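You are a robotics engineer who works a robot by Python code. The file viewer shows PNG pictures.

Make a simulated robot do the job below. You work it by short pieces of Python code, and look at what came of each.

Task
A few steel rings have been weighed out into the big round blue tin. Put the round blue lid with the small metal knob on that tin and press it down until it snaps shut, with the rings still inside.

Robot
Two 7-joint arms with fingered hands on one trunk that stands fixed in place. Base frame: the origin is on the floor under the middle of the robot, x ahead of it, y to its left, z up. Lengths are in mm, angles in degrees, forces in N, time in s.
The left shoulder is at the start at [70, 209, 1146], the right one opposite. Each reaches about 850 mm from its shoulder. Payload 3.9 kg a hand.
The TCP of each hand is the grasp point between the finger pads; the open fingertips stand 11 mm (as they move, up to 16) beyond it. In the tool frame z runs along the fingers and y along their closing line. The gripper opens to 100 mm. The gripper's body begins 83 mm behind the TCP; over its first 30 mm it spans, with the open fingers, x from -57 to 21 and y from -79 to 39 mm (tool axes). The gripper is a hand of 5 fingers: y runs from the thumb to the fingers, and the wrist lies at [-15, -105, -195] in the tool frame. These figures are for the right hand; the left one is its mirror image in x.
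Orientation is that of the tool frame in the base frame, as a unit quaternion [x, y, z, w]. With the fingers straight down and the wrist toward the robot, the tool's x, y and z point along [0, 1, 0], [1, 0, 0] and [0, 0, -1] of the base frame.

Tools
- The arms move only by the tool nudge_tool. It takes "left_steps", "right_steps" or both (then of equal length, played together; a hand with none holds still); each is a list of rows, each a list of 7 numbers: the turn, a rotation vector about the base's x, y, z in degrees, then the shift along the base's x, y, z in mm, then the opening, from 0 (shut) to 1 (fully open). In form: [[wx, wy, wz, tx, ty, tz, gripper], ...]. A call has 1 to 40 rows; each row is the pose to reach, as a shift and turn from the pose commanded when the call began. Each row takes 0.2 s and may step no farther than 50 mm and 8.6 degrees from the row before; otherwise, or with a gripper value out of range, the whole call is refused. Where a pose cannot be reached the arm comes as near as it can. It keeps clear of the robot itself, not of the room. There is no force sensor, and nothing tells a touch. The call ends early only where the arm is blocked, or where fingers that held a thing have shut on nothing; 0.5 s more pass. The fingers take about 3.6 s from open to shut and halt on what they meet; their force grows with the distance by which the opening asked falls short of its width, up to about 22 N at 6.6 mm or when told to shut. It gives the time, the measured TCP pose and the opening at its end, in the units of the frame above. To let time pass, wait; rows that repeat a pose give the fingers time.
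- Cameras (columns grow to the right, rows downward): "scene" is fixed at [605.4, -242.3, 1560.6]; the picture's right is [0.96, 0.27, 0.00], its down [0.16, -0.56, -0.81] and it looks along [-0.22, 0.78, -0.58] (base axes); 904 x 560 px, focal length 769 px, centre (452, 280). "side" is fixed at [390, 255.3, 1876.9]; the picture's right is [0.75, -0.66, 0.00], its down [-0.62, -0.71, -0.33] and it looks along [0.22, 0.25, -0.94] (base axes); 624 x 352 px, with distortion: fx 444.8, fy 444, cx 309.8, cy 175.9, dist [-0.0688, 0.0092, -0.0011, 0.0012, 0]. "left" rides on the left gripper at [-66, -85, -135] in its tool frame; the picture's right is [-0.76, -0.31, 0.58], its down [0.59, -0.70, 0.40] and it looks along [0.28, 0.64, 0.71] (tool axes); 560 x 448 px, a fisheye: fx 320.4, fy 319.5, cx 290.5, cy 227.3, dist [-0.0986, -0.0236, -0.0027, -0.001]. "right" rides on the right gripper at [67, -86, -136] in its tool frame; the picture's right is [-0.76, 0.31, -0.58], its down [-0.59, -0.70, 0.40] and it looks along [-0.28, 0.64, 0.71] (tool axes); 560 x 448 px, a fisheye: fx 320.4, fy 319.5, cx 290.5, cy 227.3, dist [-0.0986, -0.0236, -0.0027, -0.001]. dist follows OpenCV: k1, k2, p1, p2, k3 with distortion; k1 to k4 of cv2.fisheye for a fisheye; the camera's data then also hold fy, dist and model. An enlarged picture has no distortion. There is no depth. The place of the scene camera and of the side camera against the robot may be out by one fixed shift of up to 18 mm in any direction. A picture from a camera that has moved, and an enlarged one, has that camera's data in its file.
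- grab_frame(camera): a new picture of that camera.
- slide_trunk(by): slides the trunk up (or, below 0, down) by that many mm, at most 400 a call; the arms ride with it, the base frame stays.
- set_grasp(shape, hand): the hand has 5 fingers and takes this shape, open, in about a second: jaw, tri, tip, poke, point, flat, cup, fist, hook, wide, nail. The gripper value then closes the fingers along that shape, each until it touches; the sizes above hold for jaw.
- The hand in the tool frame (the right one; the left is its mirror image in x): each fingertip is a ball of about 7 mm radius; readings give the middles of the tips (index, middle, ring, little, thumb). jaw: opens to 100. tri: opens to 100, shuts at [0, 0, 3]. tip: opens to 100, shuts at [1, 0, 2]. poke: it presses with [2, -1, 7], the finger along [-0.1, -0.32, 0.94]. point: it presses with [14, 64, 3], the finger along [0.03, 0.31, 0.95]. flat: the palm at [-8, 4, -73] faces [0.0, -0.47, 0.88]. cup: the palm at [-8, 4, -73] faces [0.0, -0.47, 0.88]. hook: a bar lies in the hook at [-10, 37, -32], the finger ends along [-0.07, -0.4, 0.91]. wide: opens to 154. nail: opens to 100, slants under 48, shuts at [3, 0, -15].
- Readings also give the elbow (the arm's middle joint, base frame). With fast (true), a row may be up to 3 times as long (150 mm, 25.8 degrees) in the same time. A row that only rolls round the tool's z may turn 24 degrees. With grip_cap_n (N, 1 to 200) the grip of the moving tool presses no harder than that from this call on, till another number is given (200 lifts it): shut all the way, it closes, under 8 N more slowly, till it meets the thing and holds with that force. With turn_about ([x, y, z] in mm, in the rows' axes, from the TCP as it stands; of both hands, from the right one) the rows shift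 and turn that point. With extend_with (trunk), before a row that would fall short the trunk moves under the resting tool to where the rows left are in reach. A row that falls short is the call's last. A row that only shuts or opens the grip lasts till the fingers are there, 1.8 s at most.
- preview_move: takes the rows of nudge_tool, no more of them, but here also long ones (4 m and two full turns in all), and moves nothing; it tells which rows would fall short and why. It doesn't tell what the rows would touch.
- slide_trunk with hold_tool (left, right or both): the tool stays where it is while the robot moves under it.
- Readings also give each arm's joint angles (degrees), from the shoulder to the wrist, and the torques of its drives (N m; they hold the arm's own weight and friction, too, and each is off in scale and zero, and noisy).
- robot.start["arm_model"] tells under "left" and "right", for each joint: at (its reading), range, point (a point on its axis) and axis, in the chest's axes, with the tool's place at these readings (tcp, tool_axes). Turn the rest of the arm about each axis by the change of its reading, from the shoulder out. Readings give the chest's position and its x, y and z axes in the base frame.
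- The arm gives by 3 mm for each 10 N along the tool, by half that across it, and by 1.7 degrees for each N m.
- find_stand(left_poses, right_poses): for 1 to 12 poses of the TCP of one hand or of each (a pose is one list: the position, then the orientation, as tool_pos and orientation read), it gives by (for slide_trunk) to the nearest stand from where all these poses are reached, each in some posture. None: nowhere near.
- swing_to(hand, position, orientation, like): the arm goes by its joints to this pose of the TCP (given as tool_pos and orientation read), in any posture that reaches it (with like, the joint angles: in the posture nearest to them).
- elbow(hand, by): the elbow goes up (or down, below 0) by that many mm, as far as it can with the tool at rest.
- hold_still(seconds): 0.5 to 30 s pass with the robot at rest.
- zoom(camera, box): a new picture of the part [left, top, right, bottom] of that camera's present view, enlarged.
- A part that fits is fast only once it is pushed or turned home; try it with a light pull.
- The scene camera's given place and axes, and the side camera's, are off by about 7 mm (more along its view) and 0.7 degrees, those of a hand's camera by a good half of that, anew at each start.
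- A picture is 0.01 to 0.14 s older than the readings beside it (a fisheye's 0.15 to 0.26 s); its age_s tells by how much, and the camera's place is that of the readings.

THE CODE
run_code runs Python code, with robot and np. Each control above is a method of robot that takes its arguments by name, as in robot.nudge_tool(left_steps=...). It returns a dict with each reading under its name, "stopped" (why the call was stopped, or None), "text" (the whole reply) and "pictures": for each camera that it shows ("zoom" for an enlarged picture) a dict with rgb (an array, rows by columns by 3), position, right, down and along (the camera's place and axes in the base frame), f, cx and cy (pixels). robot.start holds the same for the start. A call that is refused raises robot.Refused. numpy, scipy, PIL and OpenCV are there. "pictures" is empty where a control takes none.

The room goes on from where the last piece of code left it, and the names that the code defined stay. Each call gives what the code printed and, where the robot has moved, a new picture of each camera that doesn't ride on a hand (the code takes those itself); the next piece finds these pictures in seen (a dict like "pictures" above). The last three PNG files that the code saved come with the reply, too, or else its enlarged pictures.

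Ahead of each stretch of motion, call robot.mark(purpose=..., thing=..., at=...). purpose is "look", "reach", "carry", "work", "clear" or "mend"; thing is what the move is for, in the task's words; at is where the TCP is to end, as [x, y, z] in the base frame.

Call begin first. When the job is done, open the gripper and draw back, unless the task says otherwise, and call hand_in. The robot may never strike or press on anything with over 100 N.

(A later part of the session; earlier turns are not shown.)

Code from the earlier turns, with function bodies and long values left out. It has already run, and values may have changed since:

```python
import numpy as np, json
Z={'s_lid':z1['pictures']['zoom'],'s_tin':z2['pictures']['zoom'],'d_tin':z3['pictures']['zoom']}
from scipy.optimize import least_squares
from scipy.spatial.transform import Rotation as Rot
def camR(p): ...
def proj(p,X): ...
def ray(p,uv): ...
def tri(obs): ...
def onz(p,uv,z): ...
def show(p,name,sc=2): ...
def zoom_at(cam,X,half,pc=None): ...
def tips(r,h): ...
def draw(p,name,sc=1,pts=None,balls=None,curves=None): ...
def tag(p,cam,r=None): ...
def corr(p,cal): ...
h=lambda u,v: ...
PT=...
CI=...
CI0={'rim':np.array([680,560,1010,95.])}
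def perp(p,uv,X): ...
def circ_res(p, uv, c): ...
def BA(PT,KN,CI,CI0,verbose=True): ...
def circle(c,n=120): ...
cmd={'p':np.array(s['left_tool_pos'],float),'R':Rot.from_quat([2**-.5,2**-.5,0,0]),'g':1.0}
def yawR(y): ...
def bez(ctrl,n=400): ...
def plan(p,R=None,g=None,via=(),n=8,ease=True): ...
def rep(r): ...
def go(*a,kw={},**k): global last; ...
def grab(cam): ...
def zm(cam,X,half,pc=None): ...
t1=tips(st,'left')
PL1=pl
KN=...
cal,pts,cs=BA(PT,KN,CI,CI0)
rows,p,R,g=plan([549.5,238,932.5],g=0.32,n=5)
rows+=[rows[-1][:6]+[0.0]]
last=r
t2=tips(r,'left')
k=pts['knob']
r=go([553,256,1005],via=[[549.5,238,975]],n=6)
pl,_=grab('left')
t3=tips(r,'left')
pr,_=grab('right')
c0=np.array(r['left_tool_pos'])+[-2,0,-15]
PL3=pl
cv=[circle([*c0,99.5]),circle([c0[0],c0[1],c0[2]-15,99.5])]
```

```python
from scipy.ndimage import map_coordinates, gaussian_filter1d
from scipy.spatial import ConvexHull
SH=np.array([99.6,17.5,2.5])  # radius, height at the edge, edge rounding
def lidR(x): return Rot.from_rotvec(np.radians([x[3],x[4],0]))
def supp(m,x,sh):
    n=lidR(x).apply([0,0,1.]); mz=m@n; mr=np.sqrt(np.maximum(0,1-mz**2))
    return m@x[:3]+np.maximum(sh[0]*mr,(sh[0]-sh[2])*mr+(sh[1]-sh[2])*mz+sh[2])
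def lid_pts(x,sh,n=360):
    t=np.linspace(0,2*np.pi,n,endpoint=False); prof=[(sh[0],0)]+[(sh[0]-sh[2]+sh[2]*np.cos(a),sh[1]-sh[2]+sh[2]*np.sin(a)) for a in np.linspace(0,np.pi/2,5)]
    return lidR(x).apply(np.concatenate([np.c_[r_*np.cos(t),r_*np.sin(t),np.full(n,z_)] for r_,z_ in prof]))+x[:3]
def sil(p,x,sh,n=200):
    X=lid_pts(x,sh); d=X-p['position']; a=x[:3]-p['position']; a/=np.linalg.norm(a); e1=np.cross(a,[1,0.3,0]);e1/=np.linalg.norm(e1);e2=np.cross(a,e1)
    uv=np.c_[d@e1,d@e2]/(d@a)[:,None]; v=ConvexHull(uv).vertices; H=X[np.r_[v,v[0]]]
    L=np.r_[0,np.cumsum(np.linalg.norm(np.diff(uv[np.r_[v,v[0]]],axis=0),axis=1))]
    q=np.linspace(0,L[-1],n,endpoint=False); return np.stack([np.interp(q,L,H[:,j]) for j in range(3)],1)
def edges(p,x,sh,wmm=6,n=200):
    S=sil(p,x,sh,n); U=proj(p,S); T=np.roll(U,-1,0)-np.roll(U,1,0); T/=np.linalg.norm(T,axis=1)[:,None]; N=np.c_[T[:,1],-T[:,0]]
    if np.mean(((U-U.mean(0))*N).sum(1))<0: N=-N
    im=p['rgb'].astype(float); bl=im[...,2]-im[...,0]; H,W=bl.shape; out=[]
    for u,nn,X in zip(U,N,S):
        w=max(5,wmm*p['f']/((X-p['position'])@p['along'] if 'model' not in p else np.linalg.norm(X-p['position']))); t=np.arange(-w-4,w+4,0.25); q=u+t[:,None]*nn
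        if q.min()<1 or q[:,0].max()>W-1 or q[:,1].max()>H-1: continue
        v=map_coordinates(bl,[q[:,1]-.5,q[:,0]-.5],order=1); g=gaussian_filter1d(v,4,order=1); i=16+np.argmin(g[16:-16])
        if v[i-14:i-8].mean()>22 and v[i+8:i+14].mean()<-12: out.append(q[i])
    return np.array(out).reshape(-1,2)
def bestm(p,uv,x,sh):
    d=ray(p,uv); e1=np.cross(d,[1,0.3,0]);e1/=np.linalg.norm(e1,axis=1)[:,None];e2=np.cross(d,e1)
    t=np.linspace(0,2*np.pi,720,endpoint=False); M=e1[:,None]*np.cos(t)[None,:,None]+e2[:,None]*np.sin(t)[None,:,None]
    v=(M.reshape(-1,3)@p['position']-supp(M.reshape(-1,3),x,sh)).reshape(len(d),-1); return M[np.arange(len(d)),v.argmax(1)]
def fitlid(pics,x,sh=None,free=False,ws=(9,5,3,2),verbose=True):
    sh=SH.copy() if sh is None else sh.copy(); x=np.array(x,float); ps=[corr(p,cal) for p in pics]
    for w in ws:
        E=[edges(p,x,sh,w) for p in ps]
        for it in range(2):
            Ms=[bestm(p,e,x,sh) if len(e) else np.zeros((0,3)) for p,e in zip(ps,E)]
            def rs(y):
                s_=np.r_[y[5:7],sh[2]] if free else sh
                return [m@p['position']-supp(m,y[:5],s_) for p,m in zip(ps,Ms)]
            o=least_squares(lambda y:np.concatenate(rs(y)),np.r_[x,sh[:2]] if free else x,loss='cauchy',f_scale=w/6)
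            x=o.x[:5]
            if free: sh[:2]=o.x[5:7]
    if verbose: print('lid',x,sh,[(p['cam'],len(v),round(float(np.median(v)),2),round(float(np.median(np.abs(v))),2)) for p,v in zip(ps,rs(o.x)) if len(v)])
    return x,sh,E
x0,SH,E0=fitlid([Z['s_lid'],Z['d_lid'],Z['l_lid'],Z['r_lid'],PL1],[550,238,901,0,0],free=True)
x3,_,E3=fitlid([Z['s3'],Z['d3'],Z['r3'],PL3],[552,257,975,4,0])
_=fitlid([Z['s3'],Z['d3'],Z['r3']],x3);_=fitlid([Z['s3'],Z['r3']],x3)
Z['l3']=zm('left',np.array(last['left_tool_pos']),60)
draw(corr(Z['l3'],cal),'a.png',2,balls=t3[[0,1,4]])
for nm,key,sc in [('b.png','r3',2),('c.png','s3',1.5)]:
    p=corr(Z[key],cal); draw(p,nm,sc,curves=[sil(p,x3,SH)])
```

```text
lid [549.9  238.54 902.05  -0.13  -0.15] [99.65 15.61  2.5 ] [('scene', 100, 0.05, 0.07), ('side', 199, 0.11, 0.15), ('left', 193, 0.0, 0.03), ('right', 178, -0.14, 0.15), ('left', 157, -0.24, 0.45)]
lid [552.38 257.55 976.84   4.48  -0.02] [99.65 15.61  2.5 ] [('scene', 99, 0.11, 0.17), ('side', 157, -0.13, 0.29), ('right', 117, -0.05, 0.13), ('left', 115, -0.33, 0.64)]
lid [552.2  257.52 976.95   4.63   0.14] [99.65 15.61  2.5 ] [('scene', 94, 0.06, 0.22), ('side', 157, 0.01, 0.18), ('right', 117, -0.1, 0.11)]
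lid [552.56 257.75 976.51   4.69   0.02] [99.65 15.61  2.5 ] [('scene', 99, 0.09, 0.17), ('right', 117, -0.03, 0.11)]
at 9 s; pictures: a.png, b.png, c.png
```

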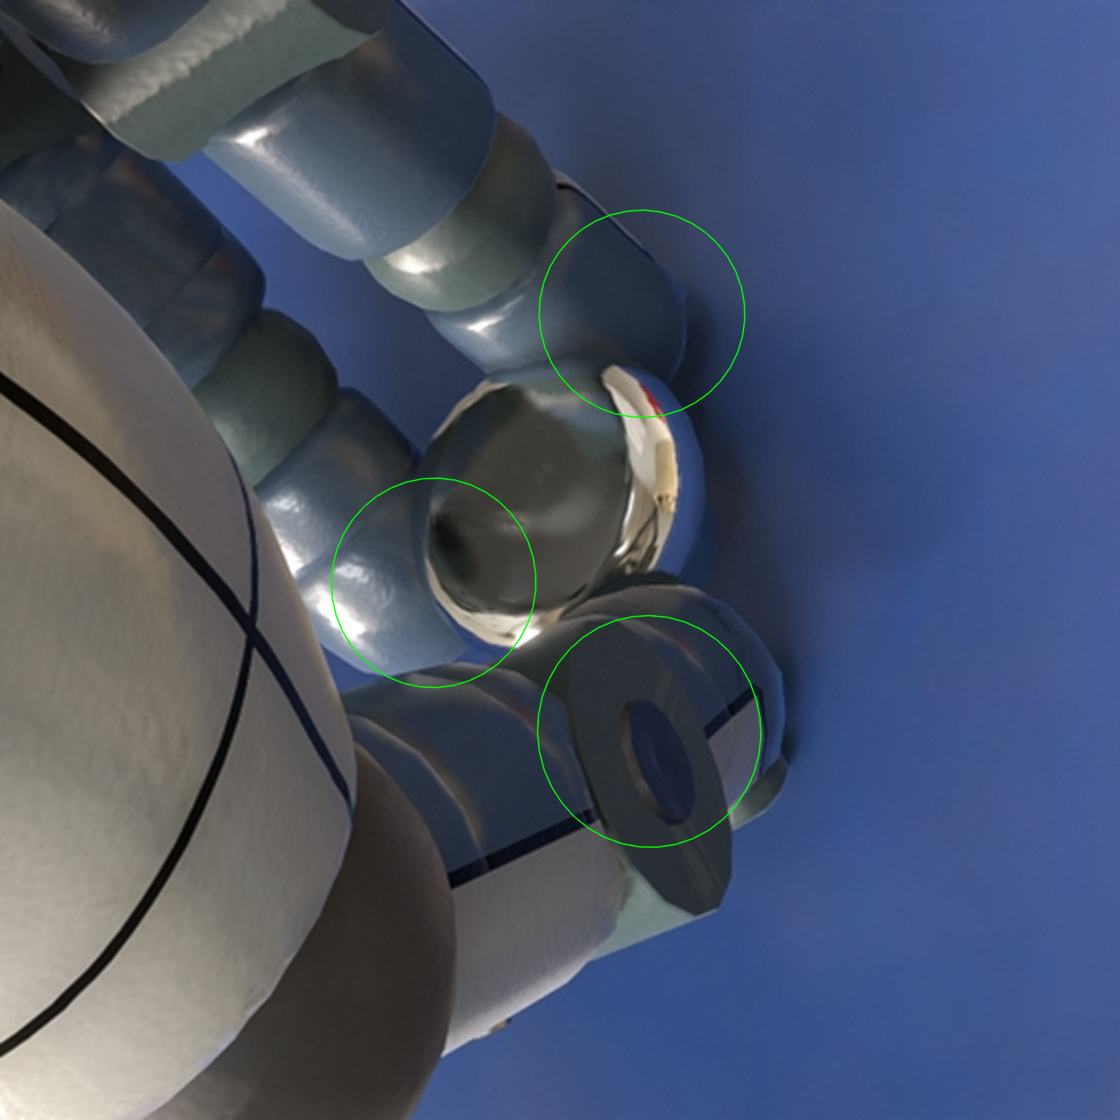

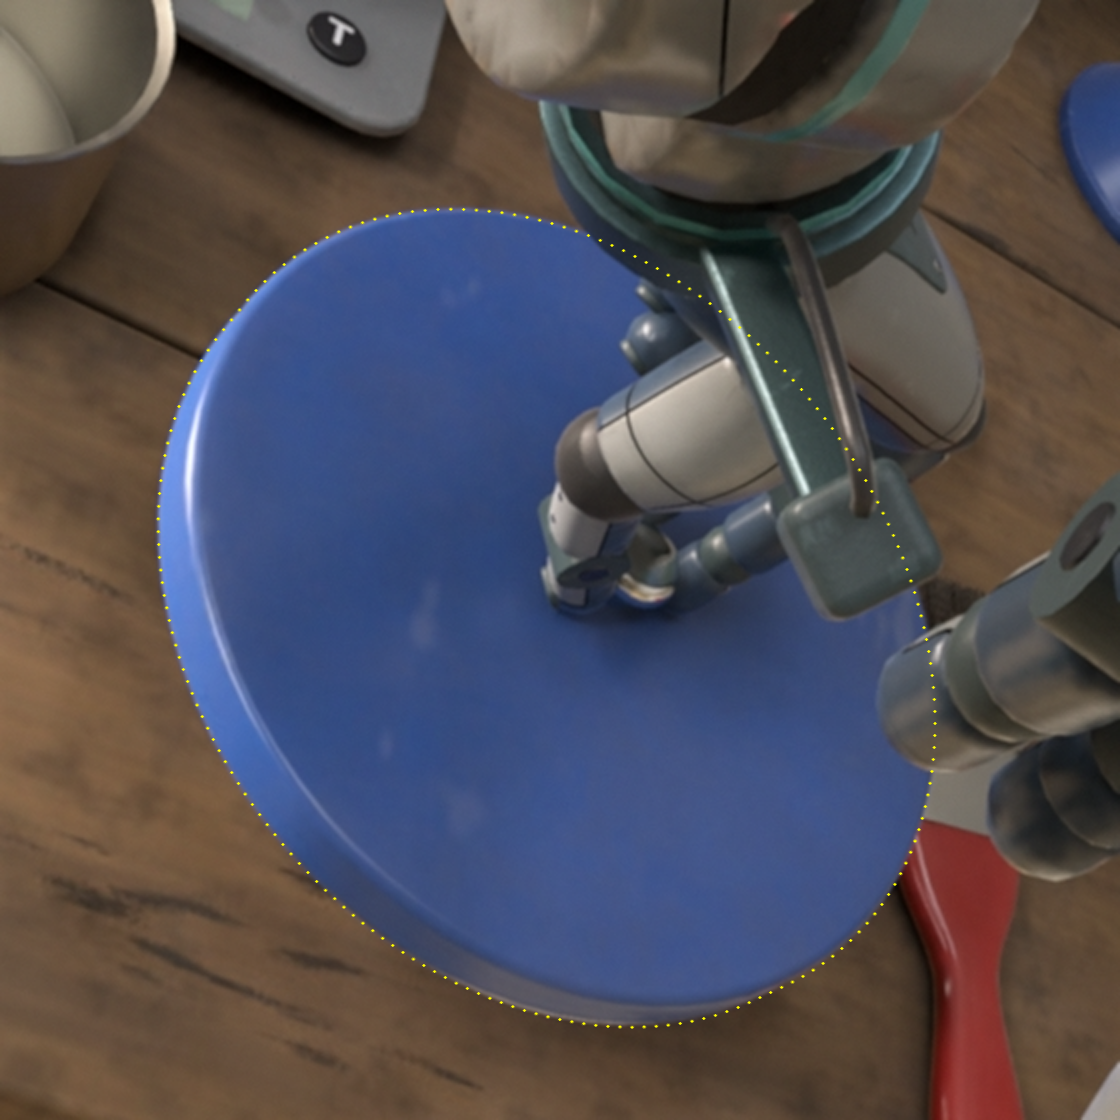

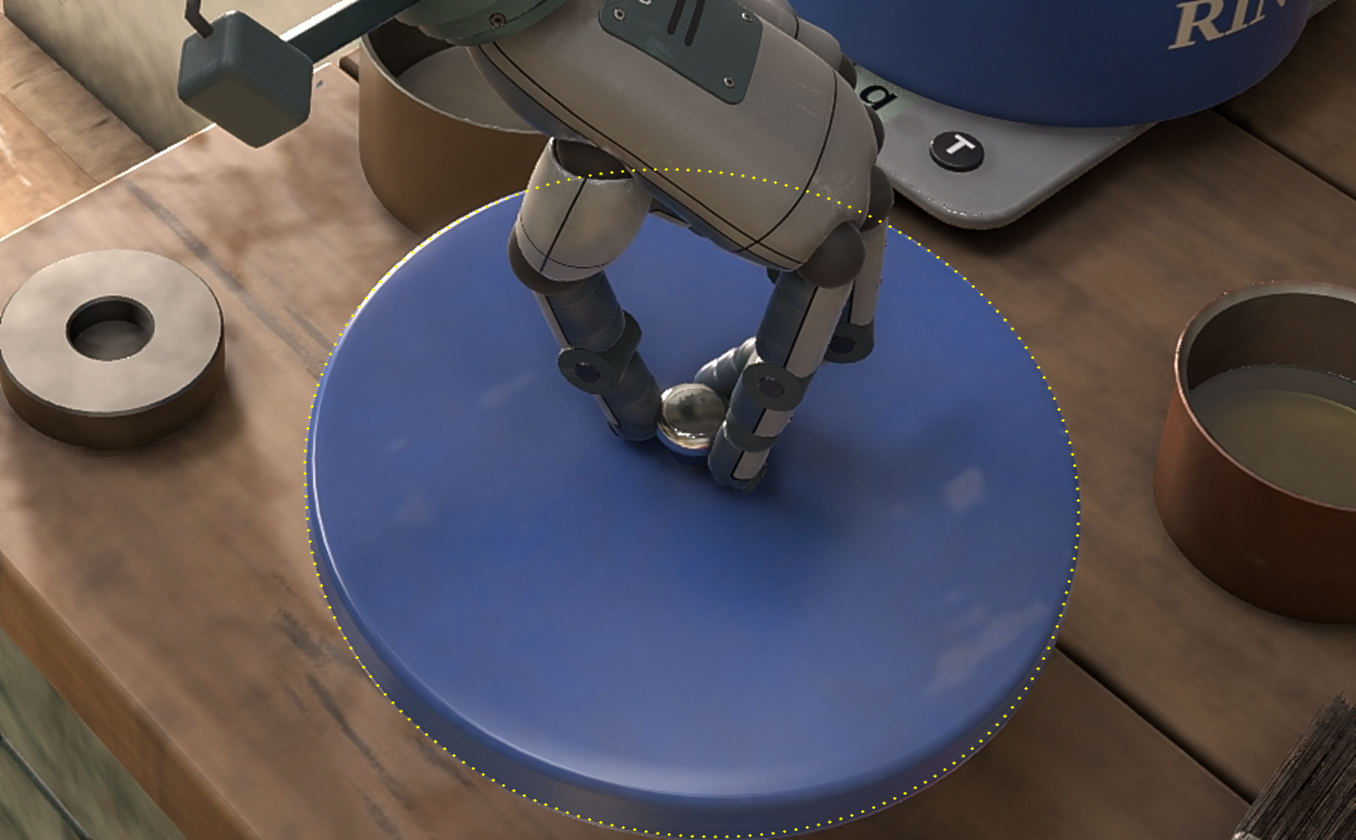

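```python
x3=np.array([552.4,257.6,976.8,4.6,0.05]); rim=cs['rim'].copy()
dR=Rot.from_euler('z',25,degrees=True)*lidR(x3).inv()
tgt=np.array([rim[0],rim[1],rim[2]+14])+dR.apply(cmd['p']-x3[:3]); Rt=dR*cmd['R']
via=[[560,300,1078],[612,555,1080]]
rows,_,_,_=plan(tgt,R=Rt,via=via,n=16)
ok=True
for w in rows:
    q=cmd['p']+w[3:6]; gap=np.linalg.norm(q[:2]-rim[:2])-197; zc=q[2]-28-rim[2]
    if gap<20 and zc<12: ok=False
    print(q,round(gap),round(zc))
pv=robot.preview_move(left_steps=rows)['text']; print(pv)
if ok and pv.startswith('every'):
    r=go(tgt,R=Rt,via=via,n=16)
    def look(x,tagn):
        pl,_=grab('left'); pr,_=grab('right'); c=np.array([rim[0],rim[1],985])
        V={'s':zm('scene',c,105),'d':zm('side',c,64),'r':zm('right',c,58,pr),'l':pl}; Z[tagn]=V; return V
    V=look(None,'v4'); xg=np.r_[rim[:2],rim[2]+14,0,0]
    for nm,key,sc in [('a.png','d',2),('b.png','r',2),('c.png','s',1.5)]:
        p=corr(V[key],cal); draw(p,nm,sc,curves=[sil(p,xg,SH,100),circle(rim,60)])
```

```text
[ 553.3   257.87 1007.87] 139 -24
[ 554.41  264.35 1015.64] 133 -16
[ 556.7   276.93 1026.1 ] 120 -6
[ 560.3   296.03 1036.92] 100 5
[ 565.1   320.87 1046.68] 75 15
[ 570.86  350.19 1054.73] 45 23
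[ 577.29  382.58 1060.81] 12 29
[ 584.1   416.59 1064.89] -22 33
[ 590.98  450.77 1067.  ] -57 35
[ 597.65  483.69 1067.25] -91 35
[ 603.82  513.98 1065.78] -122 34
[ 609.23  540.4  1062.78] -149 31
[ 613.63  561.79 1058.51] -171 26
[ 616.83  577.19 1053.41] -186 21
[ 618.66  585.94 1048.57] -195 16
[ 619.22  588.52 1046.36] -196 14
every row is in reach
left fingertips at the last pose, as now bent (base frame): [[633.0, 583.0, 1043.0], [618.0, 600.0, 1042.0], [590.0, 605.0, 1098.0], [588.0, 614.0, 1106.0], [606.0, 581.0, 1043.0]]
t 12.3 stopped None cmd [ 619.22  588.52 1046.36] pos [619.1, 587.5, 1045.4] rot err [ 0.15  0.18 -0.25] w 7.7
 tips [[-10.3, 11.4, 2.4], [9.2, 5.0, 1.7], [23.9, -19.0, -55.0], [32.2, -17.0, -63.4], [0.0, -16.0, 1.9]]
 q [127.1, 17.3, -49.5, 56.9, -137.5, 55.4, 126.0] tau [16.67, -6.19, -3.42, -7.94, 0.56, -0.38, 0.1] elbow [299.1, 317.5, 1293.3] chest [-0.6, 0.0, 1145.8] right [353.5, 101.1, 1215.2]
at 12 s; pictures: scene, side, a.png, b.png, c.png
```

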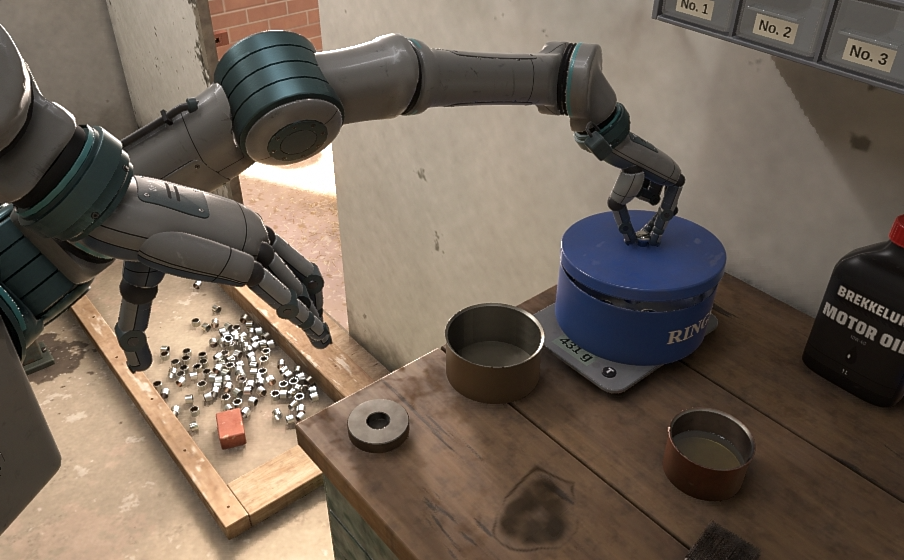

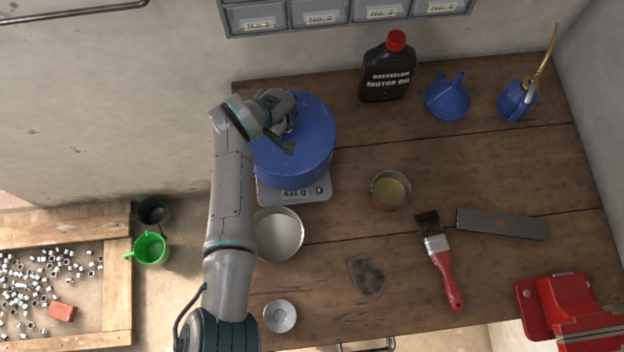

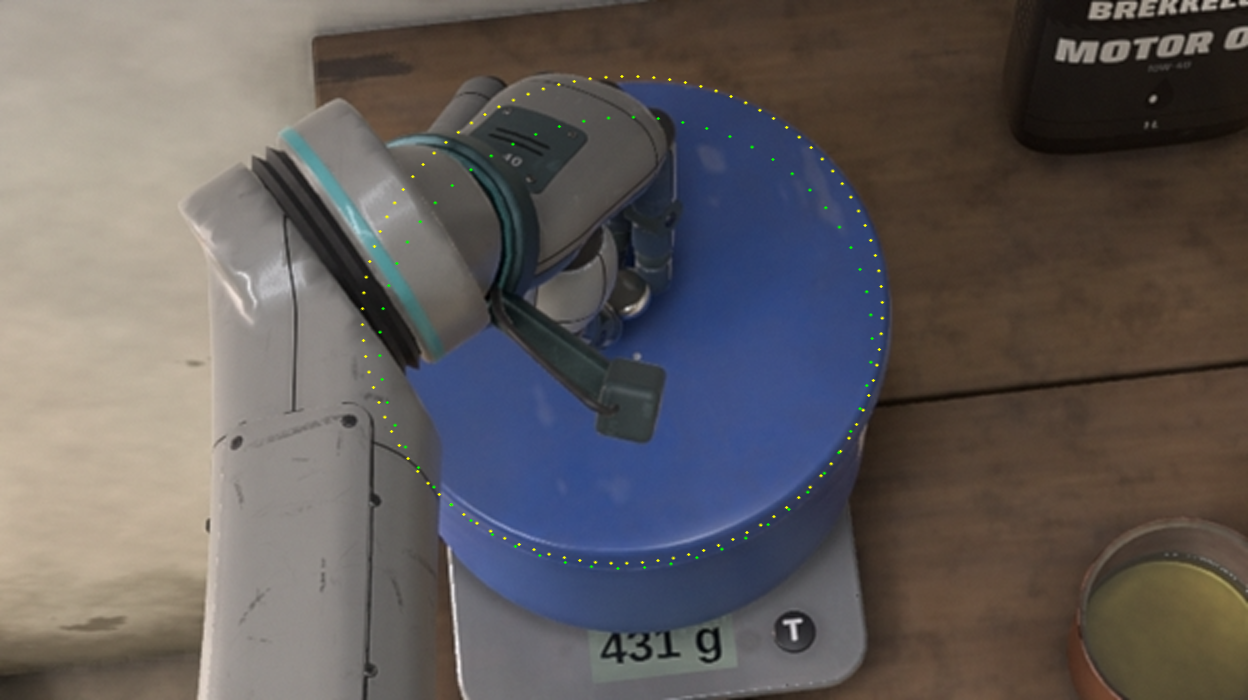

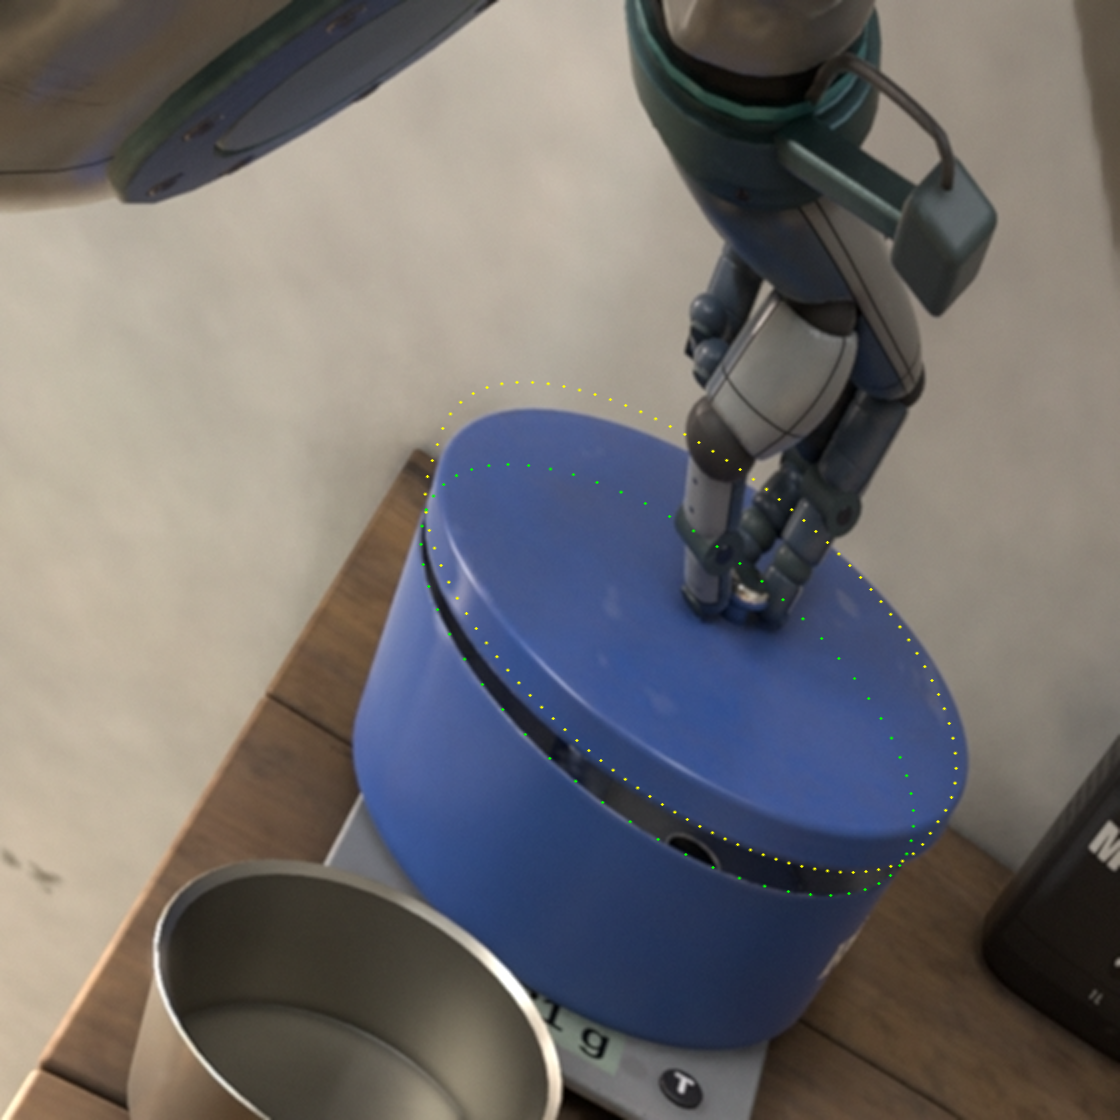

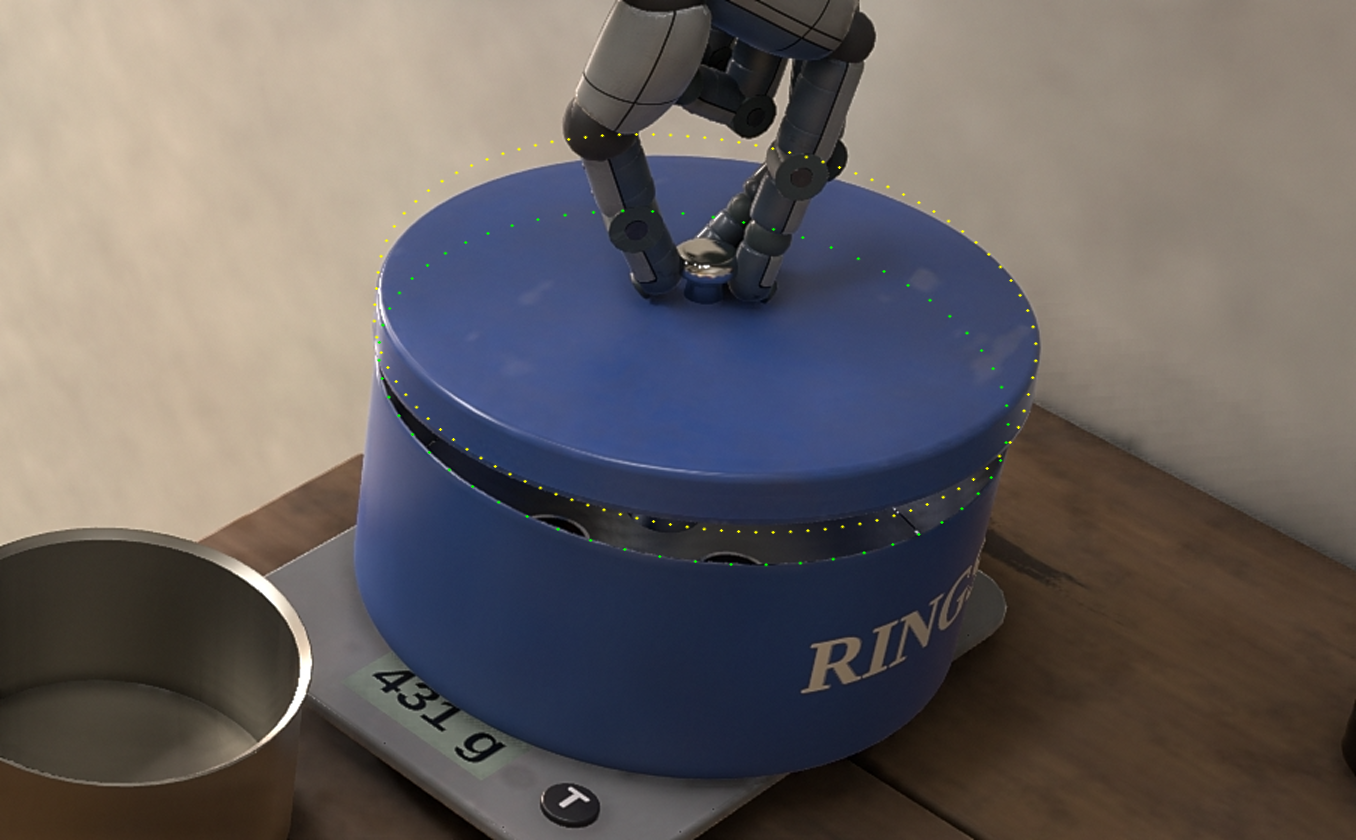

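```python
def edges(p,x,sh,wmm=6,n=200):
    S=sil(p,x,sh,n); U=proj(p,S); T=np.roll(U,-1,0)-np.roll(U,1,0); T/=np.linalg.norm(T,axis=1)[:,None]; N=np.c_[T[:,1],-T[:,0]]
    if np.mean(((U-U.mean(0))*N).sum(1))<0: N=-N
    im=p['rgb'].astype(float); bl=im[...,2]-im[...,0]; H,W=bl.shape; out=[]
    for u,nn,X in zip(U,N,S):
        w=max(3,wmm*p['f']/((X-p['position'])@p['along'] if 'model' not in p else np.linalg.norm(X-p['position']))); t=np.arange(-w-4,w+4,0.25); q=u+t[:,None]*nn
        if q.min()<1 or q[:,0].max()>W-1 or q[:,1].max()>H-1: continue
        v=map_coordinates(bl,[q[:,1]-.5,q[:,0]-.5],order=1); g=gaussian_filter1d(v,4,order=1); i=16+np.argmin(g[16:-16])
        a,b=v[i-14:i-8].mean(),v[i+8:i+14].mean()
        if a>25 and b<12 and a-b>25: out.append(q[i])
    return np.array(out).reshape(-1,2)
x4,_,E4=fitlid([V['s'],V['d'],V['r']],[620,586,1017,-4,-2])
_=fitlid([V['s'],V['r']],x4);_=fitlid([V['s'],V['d']],x4);_=fitlid([V['s'],V['d'],V['r'],V['l']],x4);_=fitlid([V['s'],V['d'],V['r']],x4,free=True)
print('tin body, first pictures / now')
xt,sht,_=fitlid([Z['s_tin'],Z['d_tin2'],Z['r_tin'],Z['l_tin']],[619,587.7,921,0,0],sh=np.array([97.3,83,0.2]),free=True,ws=(4,2,1.5))
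_=fitlid([Z['s_tin'],Z['d_tin2'],Z['r_tin']],xt,sh=sht,ws=(2,1.5))
_=fitlid([V['s'],V['d'],V['r']],xt,sh=sht,ws=(2,1.5))
for nm,key,sc in [('a.png','l',2),('b.png','r',2),('c.png','s',1.5)]:
    p=corr(V[key],cal); draw(p,nm,sc,curves=[sil(p,x4,SH,100),circle(rim,60)])
```

```text
lid [ 619.99  583.73 1017.87   -2.84   -2.94] [99.65 15.61  2.5 ] [('scene', 123, -0.08, 0.1), ('side', 67, 0.13, 0.14), ('right', 142, 0.05, 0.16)]
lid [ 619.8   583.87 1017.76   -2.84   -3.03] [99.65 15.61  2.5 ] [('scene', 123, -0.05, 0.08), ('right', 140, -0.01, 0.15)]
lid [ 620.15  583.67 1017.93   -2.89   -2.74] [99.65 15.61  2.5 ] [('scene', 126, -0.02, 0.06), ('side', 67, -0.01, 0.06)]
lid [ 620.3   584.11 1017.63   -2.84   -2.93] [99.65 15.61  2.5 ] [('scene', 121, -0.06, 0.19), ('side', 67, -0.08, 0.19), ('right', 143, 0.06, 0.15), ('left', 146, -0.47, 0.76)]
lid [ 619.91  583.75 1017.86   -2.87   -2.97] [99.75 15.56  2.5 ] [('scene', 123, -0.07, 0.1), ('side', 67, 0.13, 0.13), ('right', 142, 0.04, 0.15)]
tin body, first pictures / now
lid [619.11 588.19 921.61   0.22  -0.19] [97.74 74.6   0.2 ] [('scene', 51, 0.05, 0.1), ('side', 59, -0.02, 0.02), ('right', 85, -0.15, 0.15), ('left', 78, 0.1, 0.1)]
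lid [619.1  588.11 921.69   0.25  -0.05] [97.74 74.6   0.2 ] [('scene', 52, 0.09, 0.09), ('side', 57, -0.01, 0.01), ('right', 85, -0.01, 0.04)]
lid [619.07 588.27 921.53   0.16  -0.09] [97.74 74.6   0.2 ] [('scene', 50, 0.08, 0.09), ('side', 51, -0.03, 0.19), ('right', 89, -0.01, 0.1)]
at 12 s; pictures: a.png, b.png, c.png
```

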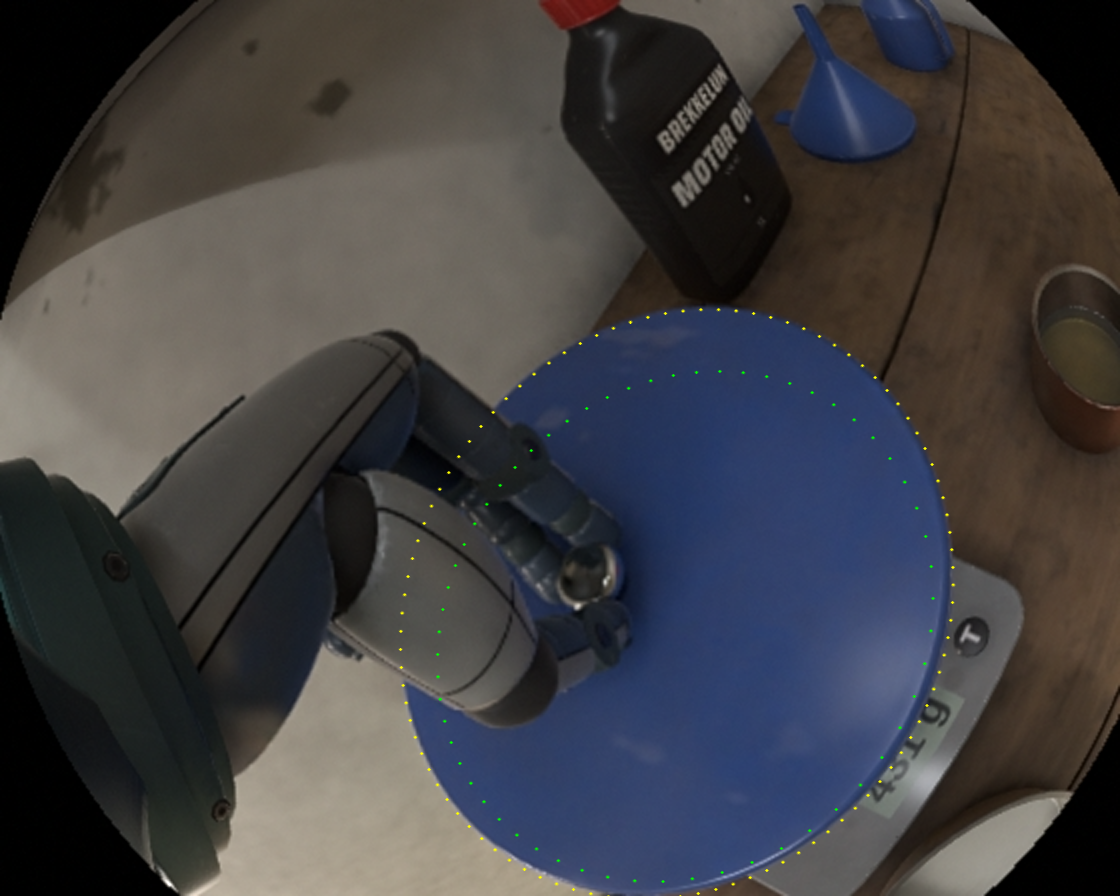

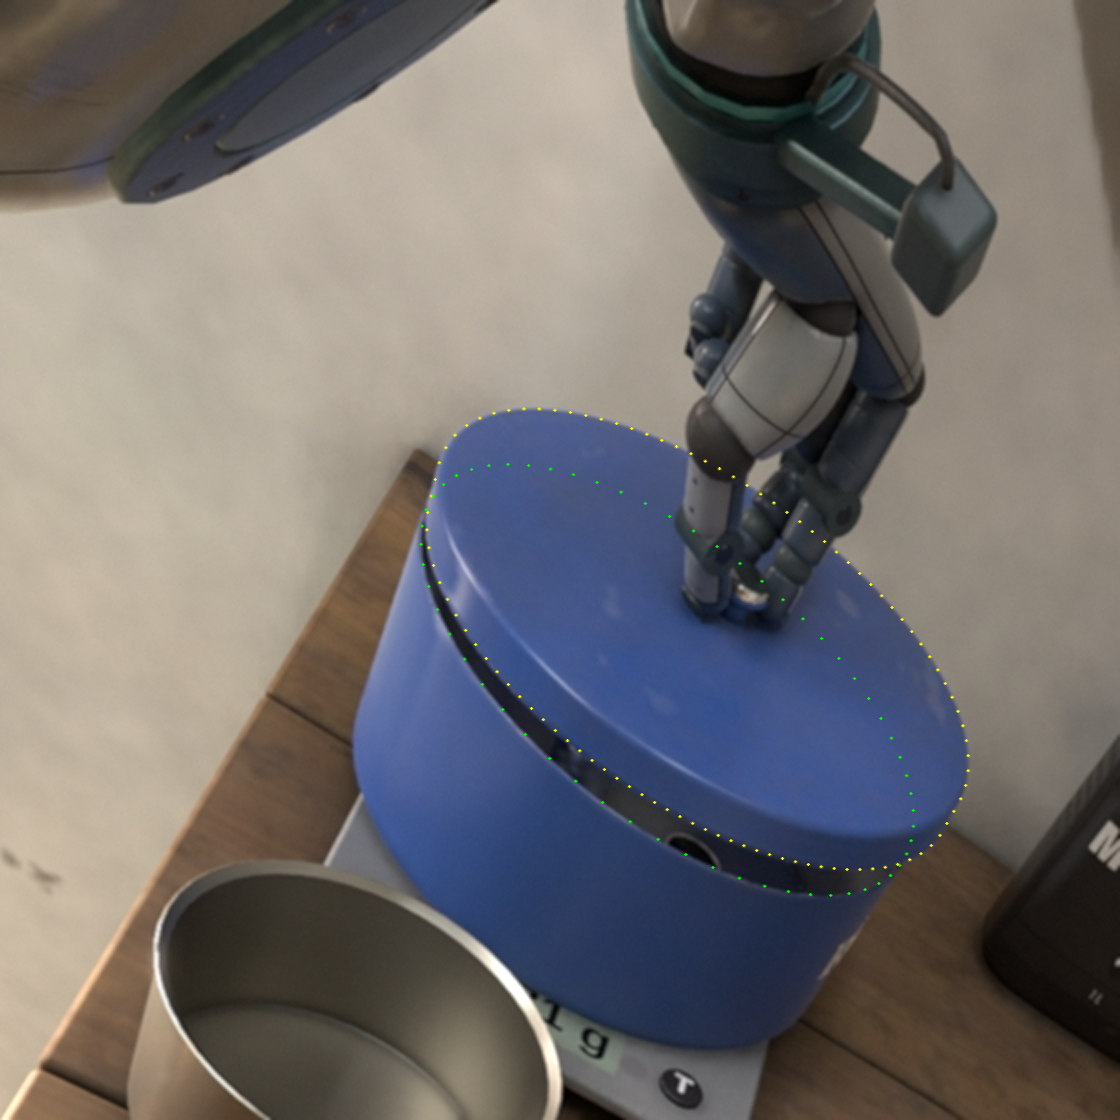

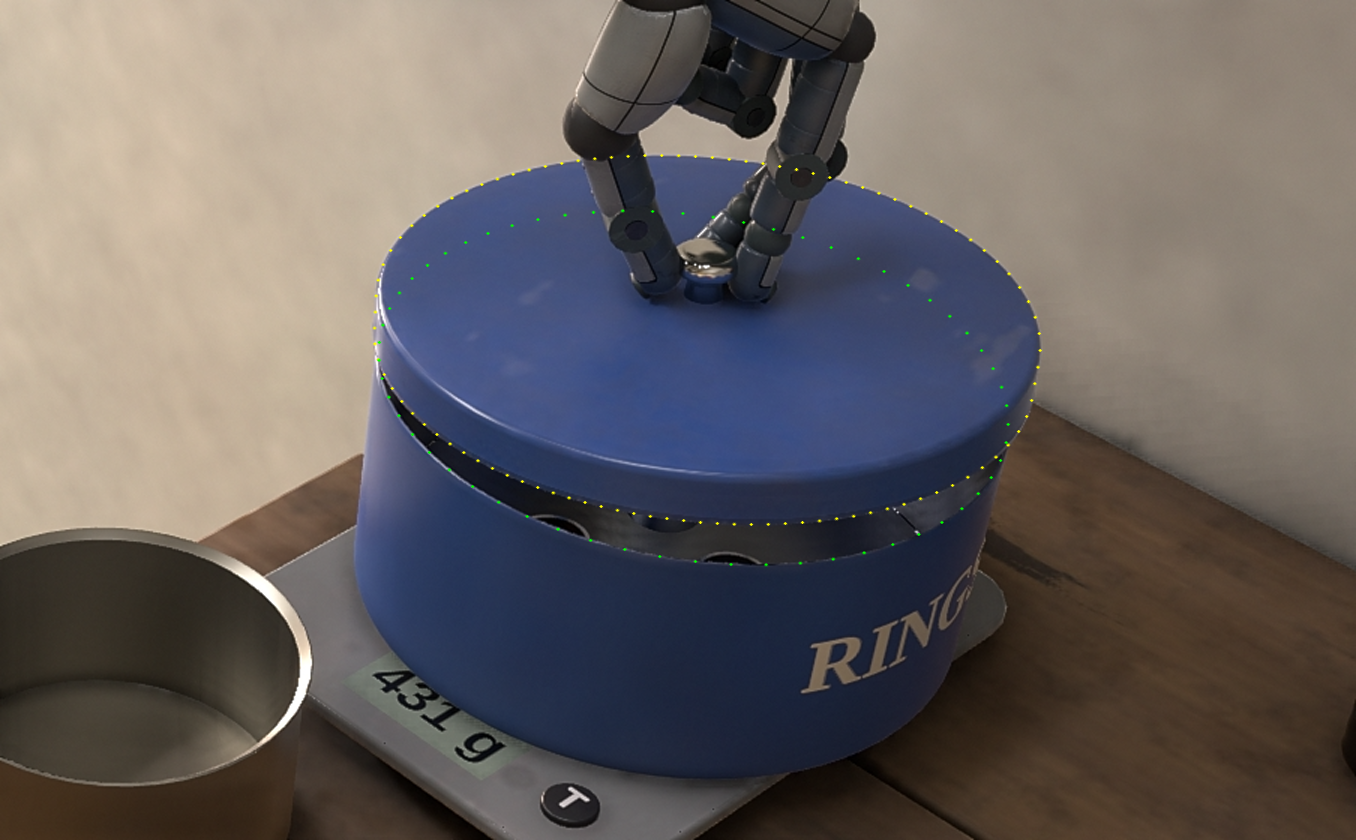

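```python
rimc=np.array([619.0,587.8,1004.1]); rt=np.array([0,0,0,0.1,-0.1])
def toward(x,z):
    dR=lidR(rt)*lidR(x).inv(); return np.r_[rimc[:2],z]+dR.apply(cmd['p']-x[:3]),dR*cmd['R']
robot.mark(purpose='carry',thing='the round blue lid, onto the big round blue tin',at=[620,591,1028])
tgt,Rt=toward(x4,rimc[2]+4.5)
r=go(tgt,R=Rt,n=5)
V=look(None,'v5')
x5,_,_=fitlid([V['s'],V['d'],V['r']],[619,587.8,1008.6,0,0],ws=(4,3,2,1.5))
_=fitlid([V['s'],V['r']],x5,ws=(2,1.5));_=fitlid([V['s'],V['d']],x5,ws=(2,1.5))
for nm,key,sc in [('a.png','d',2),('b.png','r',2),('c.png','s',1.5)]:
    p=corr(V[key],cal); draw(p,nm,sc,curves=[sil(p,x5,SH,60)])
```

```text
t 13.5 stopped None cmd [ 619.65  591.12 1037.31] pos [620.0, 592.2, 1035.5] rot err [ 0.04 -0.11 -0.15] w 10.6
 tips [[-8.4, 11.7, 3.3], [9.8, 5.5, 2.6], [23.9, -19.0, -55.0], [32.2, -17.0, -63.4], [0.0, -16.0, 1.9]]
 q [124.7, 15.9, -50.9, 55.7, -138.6, 55.0, 127.4] tau [17.43, -6.66, -4.16, -7.66, 0.41, -0.37, 0.12] elbow [303.5, 311.6, 1283.2] chest [-0.6, 0.1, 1145.8] right [353.5, 101.3, 1215.1]
lid [ 618.79  588.33 1010.47    0.35   -0.65] [99.65 15.61  2.5 ] [('scene', 105, -0.05, 0.3), ('side', 67, -0.02, 0.17), ('right', 111, -0.0, 0.14)]
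lid [ 618.73  587.51 1010.77    0.41   -0.5 ] [99.65 15.61  2.5 ] [('scene', 106, -0.08, 0.17), ('right', 112, -0.04, 0.17)]
lid [ 619.2   589.05 1009.55    0.63   -0.11] [99.65 15.61  2.5 ] [('scene', 109, -0.01, 0.06), ('side', 66, 0.02, 0.11)]
at 14 s; pictures: scene, side, a.png, b.png, c.png
```

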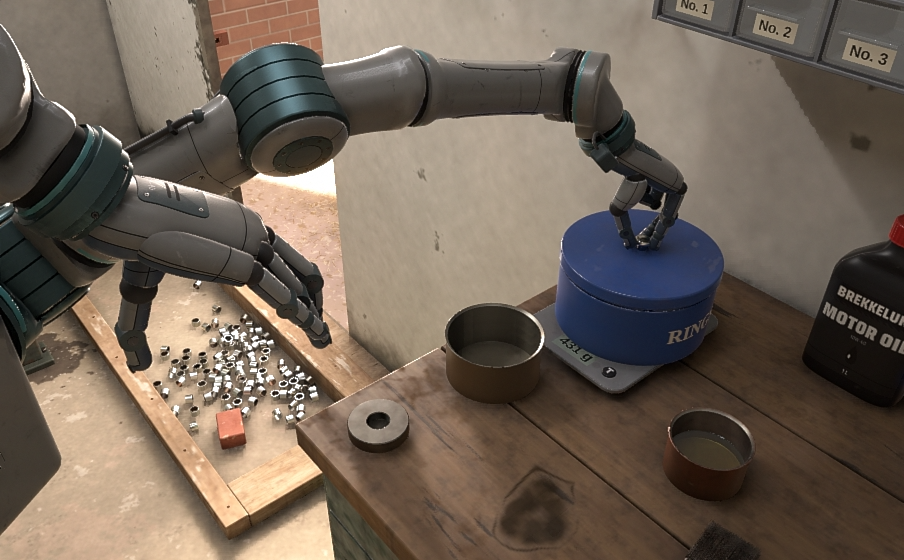

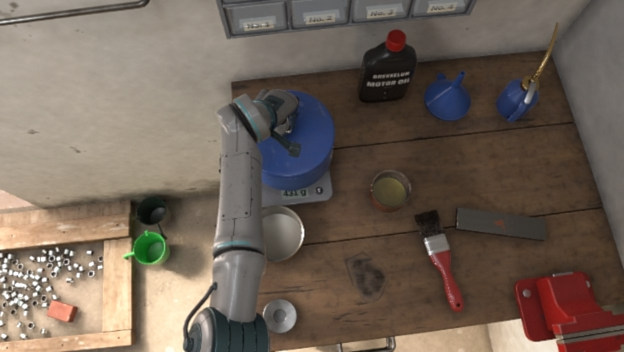

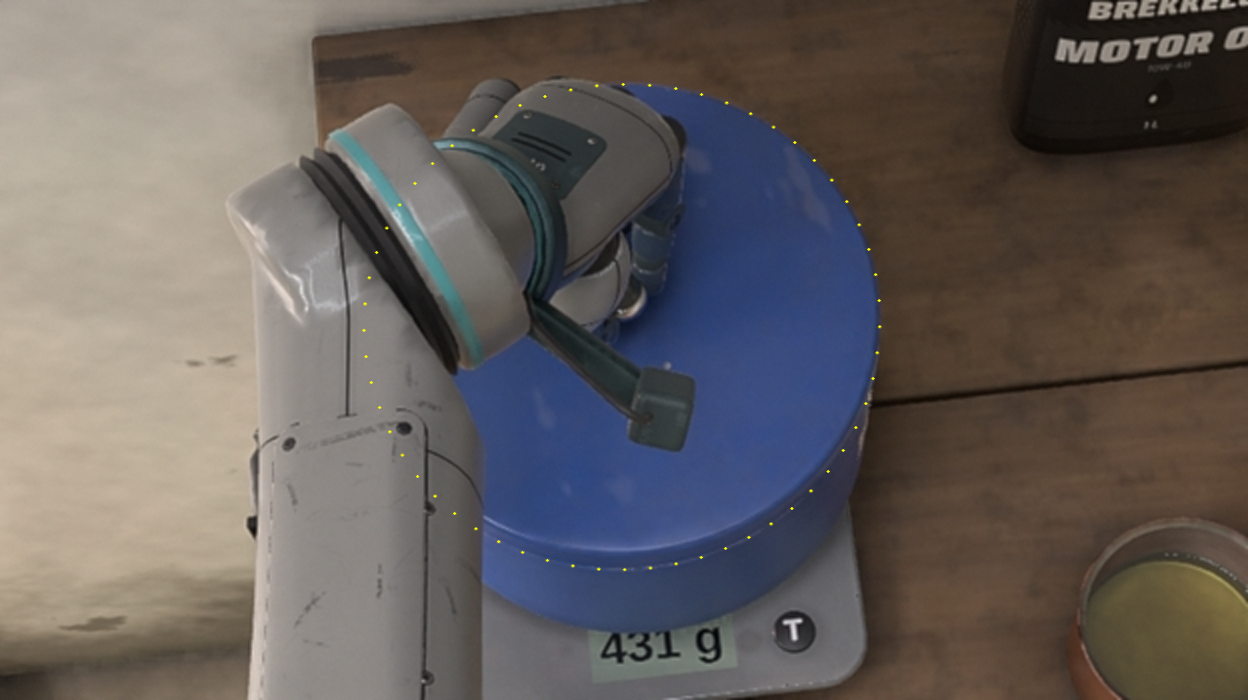

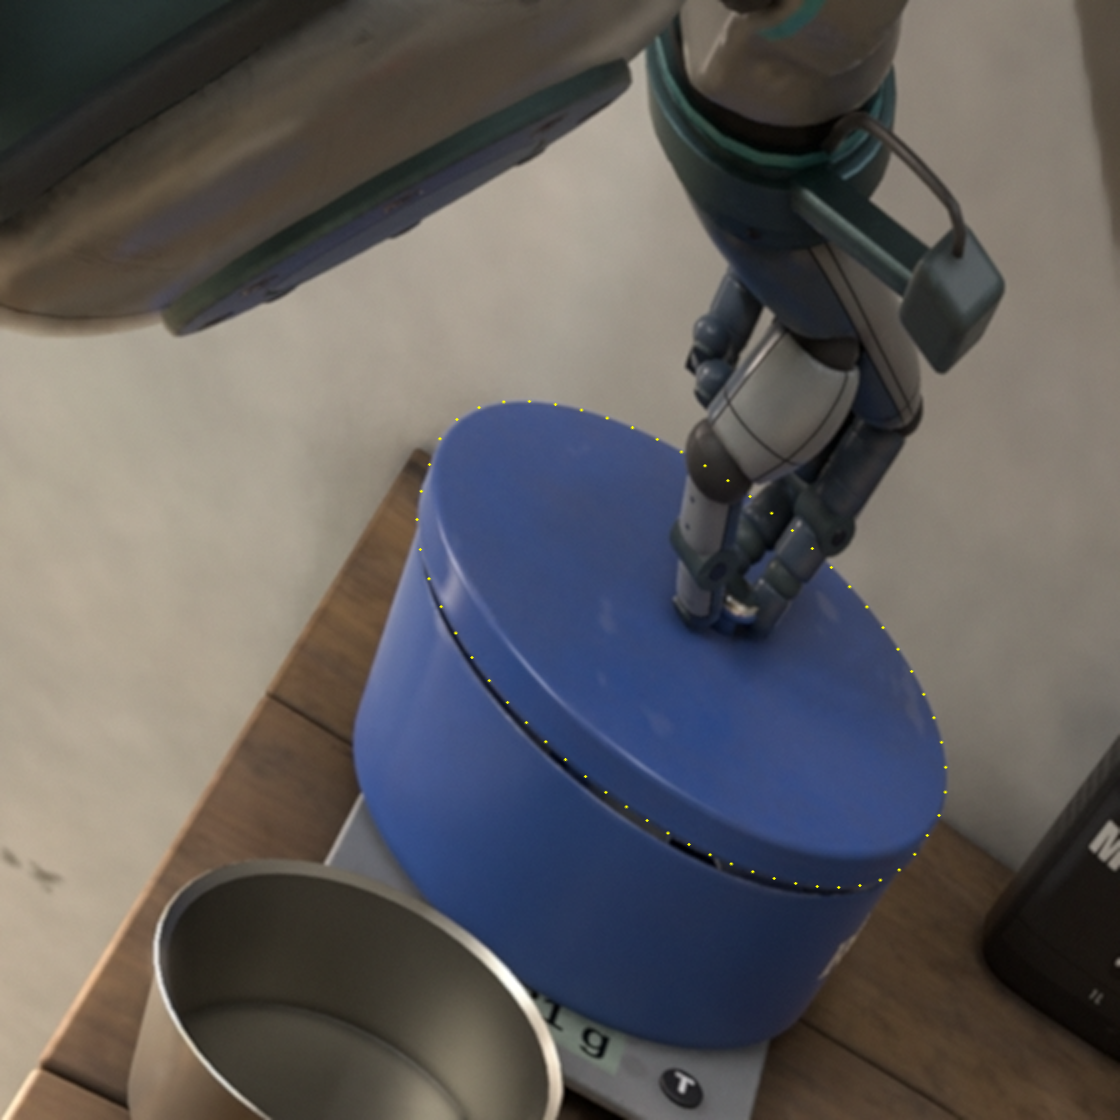

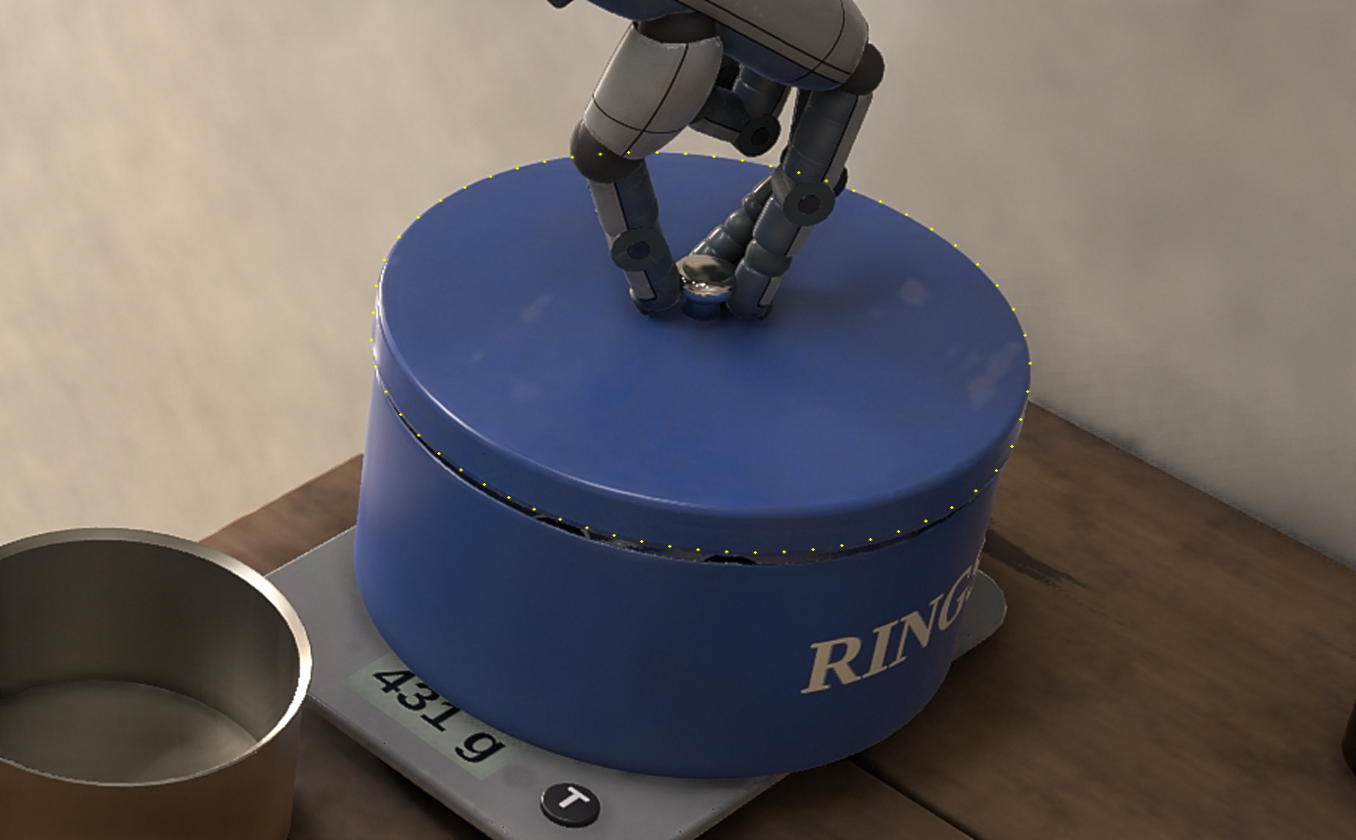

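```python
V=look(None,'v5b')
x5,_,_=fitlid([V['s'],V['d'],V['r']],x5,ws=(3,2,1.5))
_=fitlid([V['s'],V['r']],x5,ws=(2,1.5));_=fitlid([V['s'],V['d']],x5,ws=(2,1.5))
_=fitlid([V['s'],V['d'],V['r']],xt,sh=sht,ws=(2,1.5))
print(V['l']['position'],Z['v5']['l']['position'])
```

```text
lid [ 618.76  588.28 1010.5     0.33   -0.68] [99.65 15.61  2.5 ] [('scene', 106, -0.04, 0.3), ('side', 67, -0.02, 0.16), ('right', 111, -0.02, 0.14)]
lid [ 618.69  587.56 1010.78    0.38   -0.51] [99.65 15.61  2.5 ] [('scene', 105, -0.17, 0.19), ('right', 111, -0.03, 0.16)]
lid [ 619.18  589.09 1009.52    0.64   -0.11] [99.65 15.61  2.5 ] [('scene', 110, -0.03, 0.05), ('side', 66, 0.0, 0.05)]
lid [618.99 588.29 921.93   0.4   -0.16] [97.74 74.6   0.2 ] [('scene', 51, 0.09, 0.1), ('side', 55, -0.02, 0.21), ('right', 87, -0.02, 0.11)]
[ 572.4  497.3 1174.3] [ 572.4  497.3 1174.3]
at 14 s; pictures: 072_zoom.png, 074_zoom.png, 075_zoom.png
```

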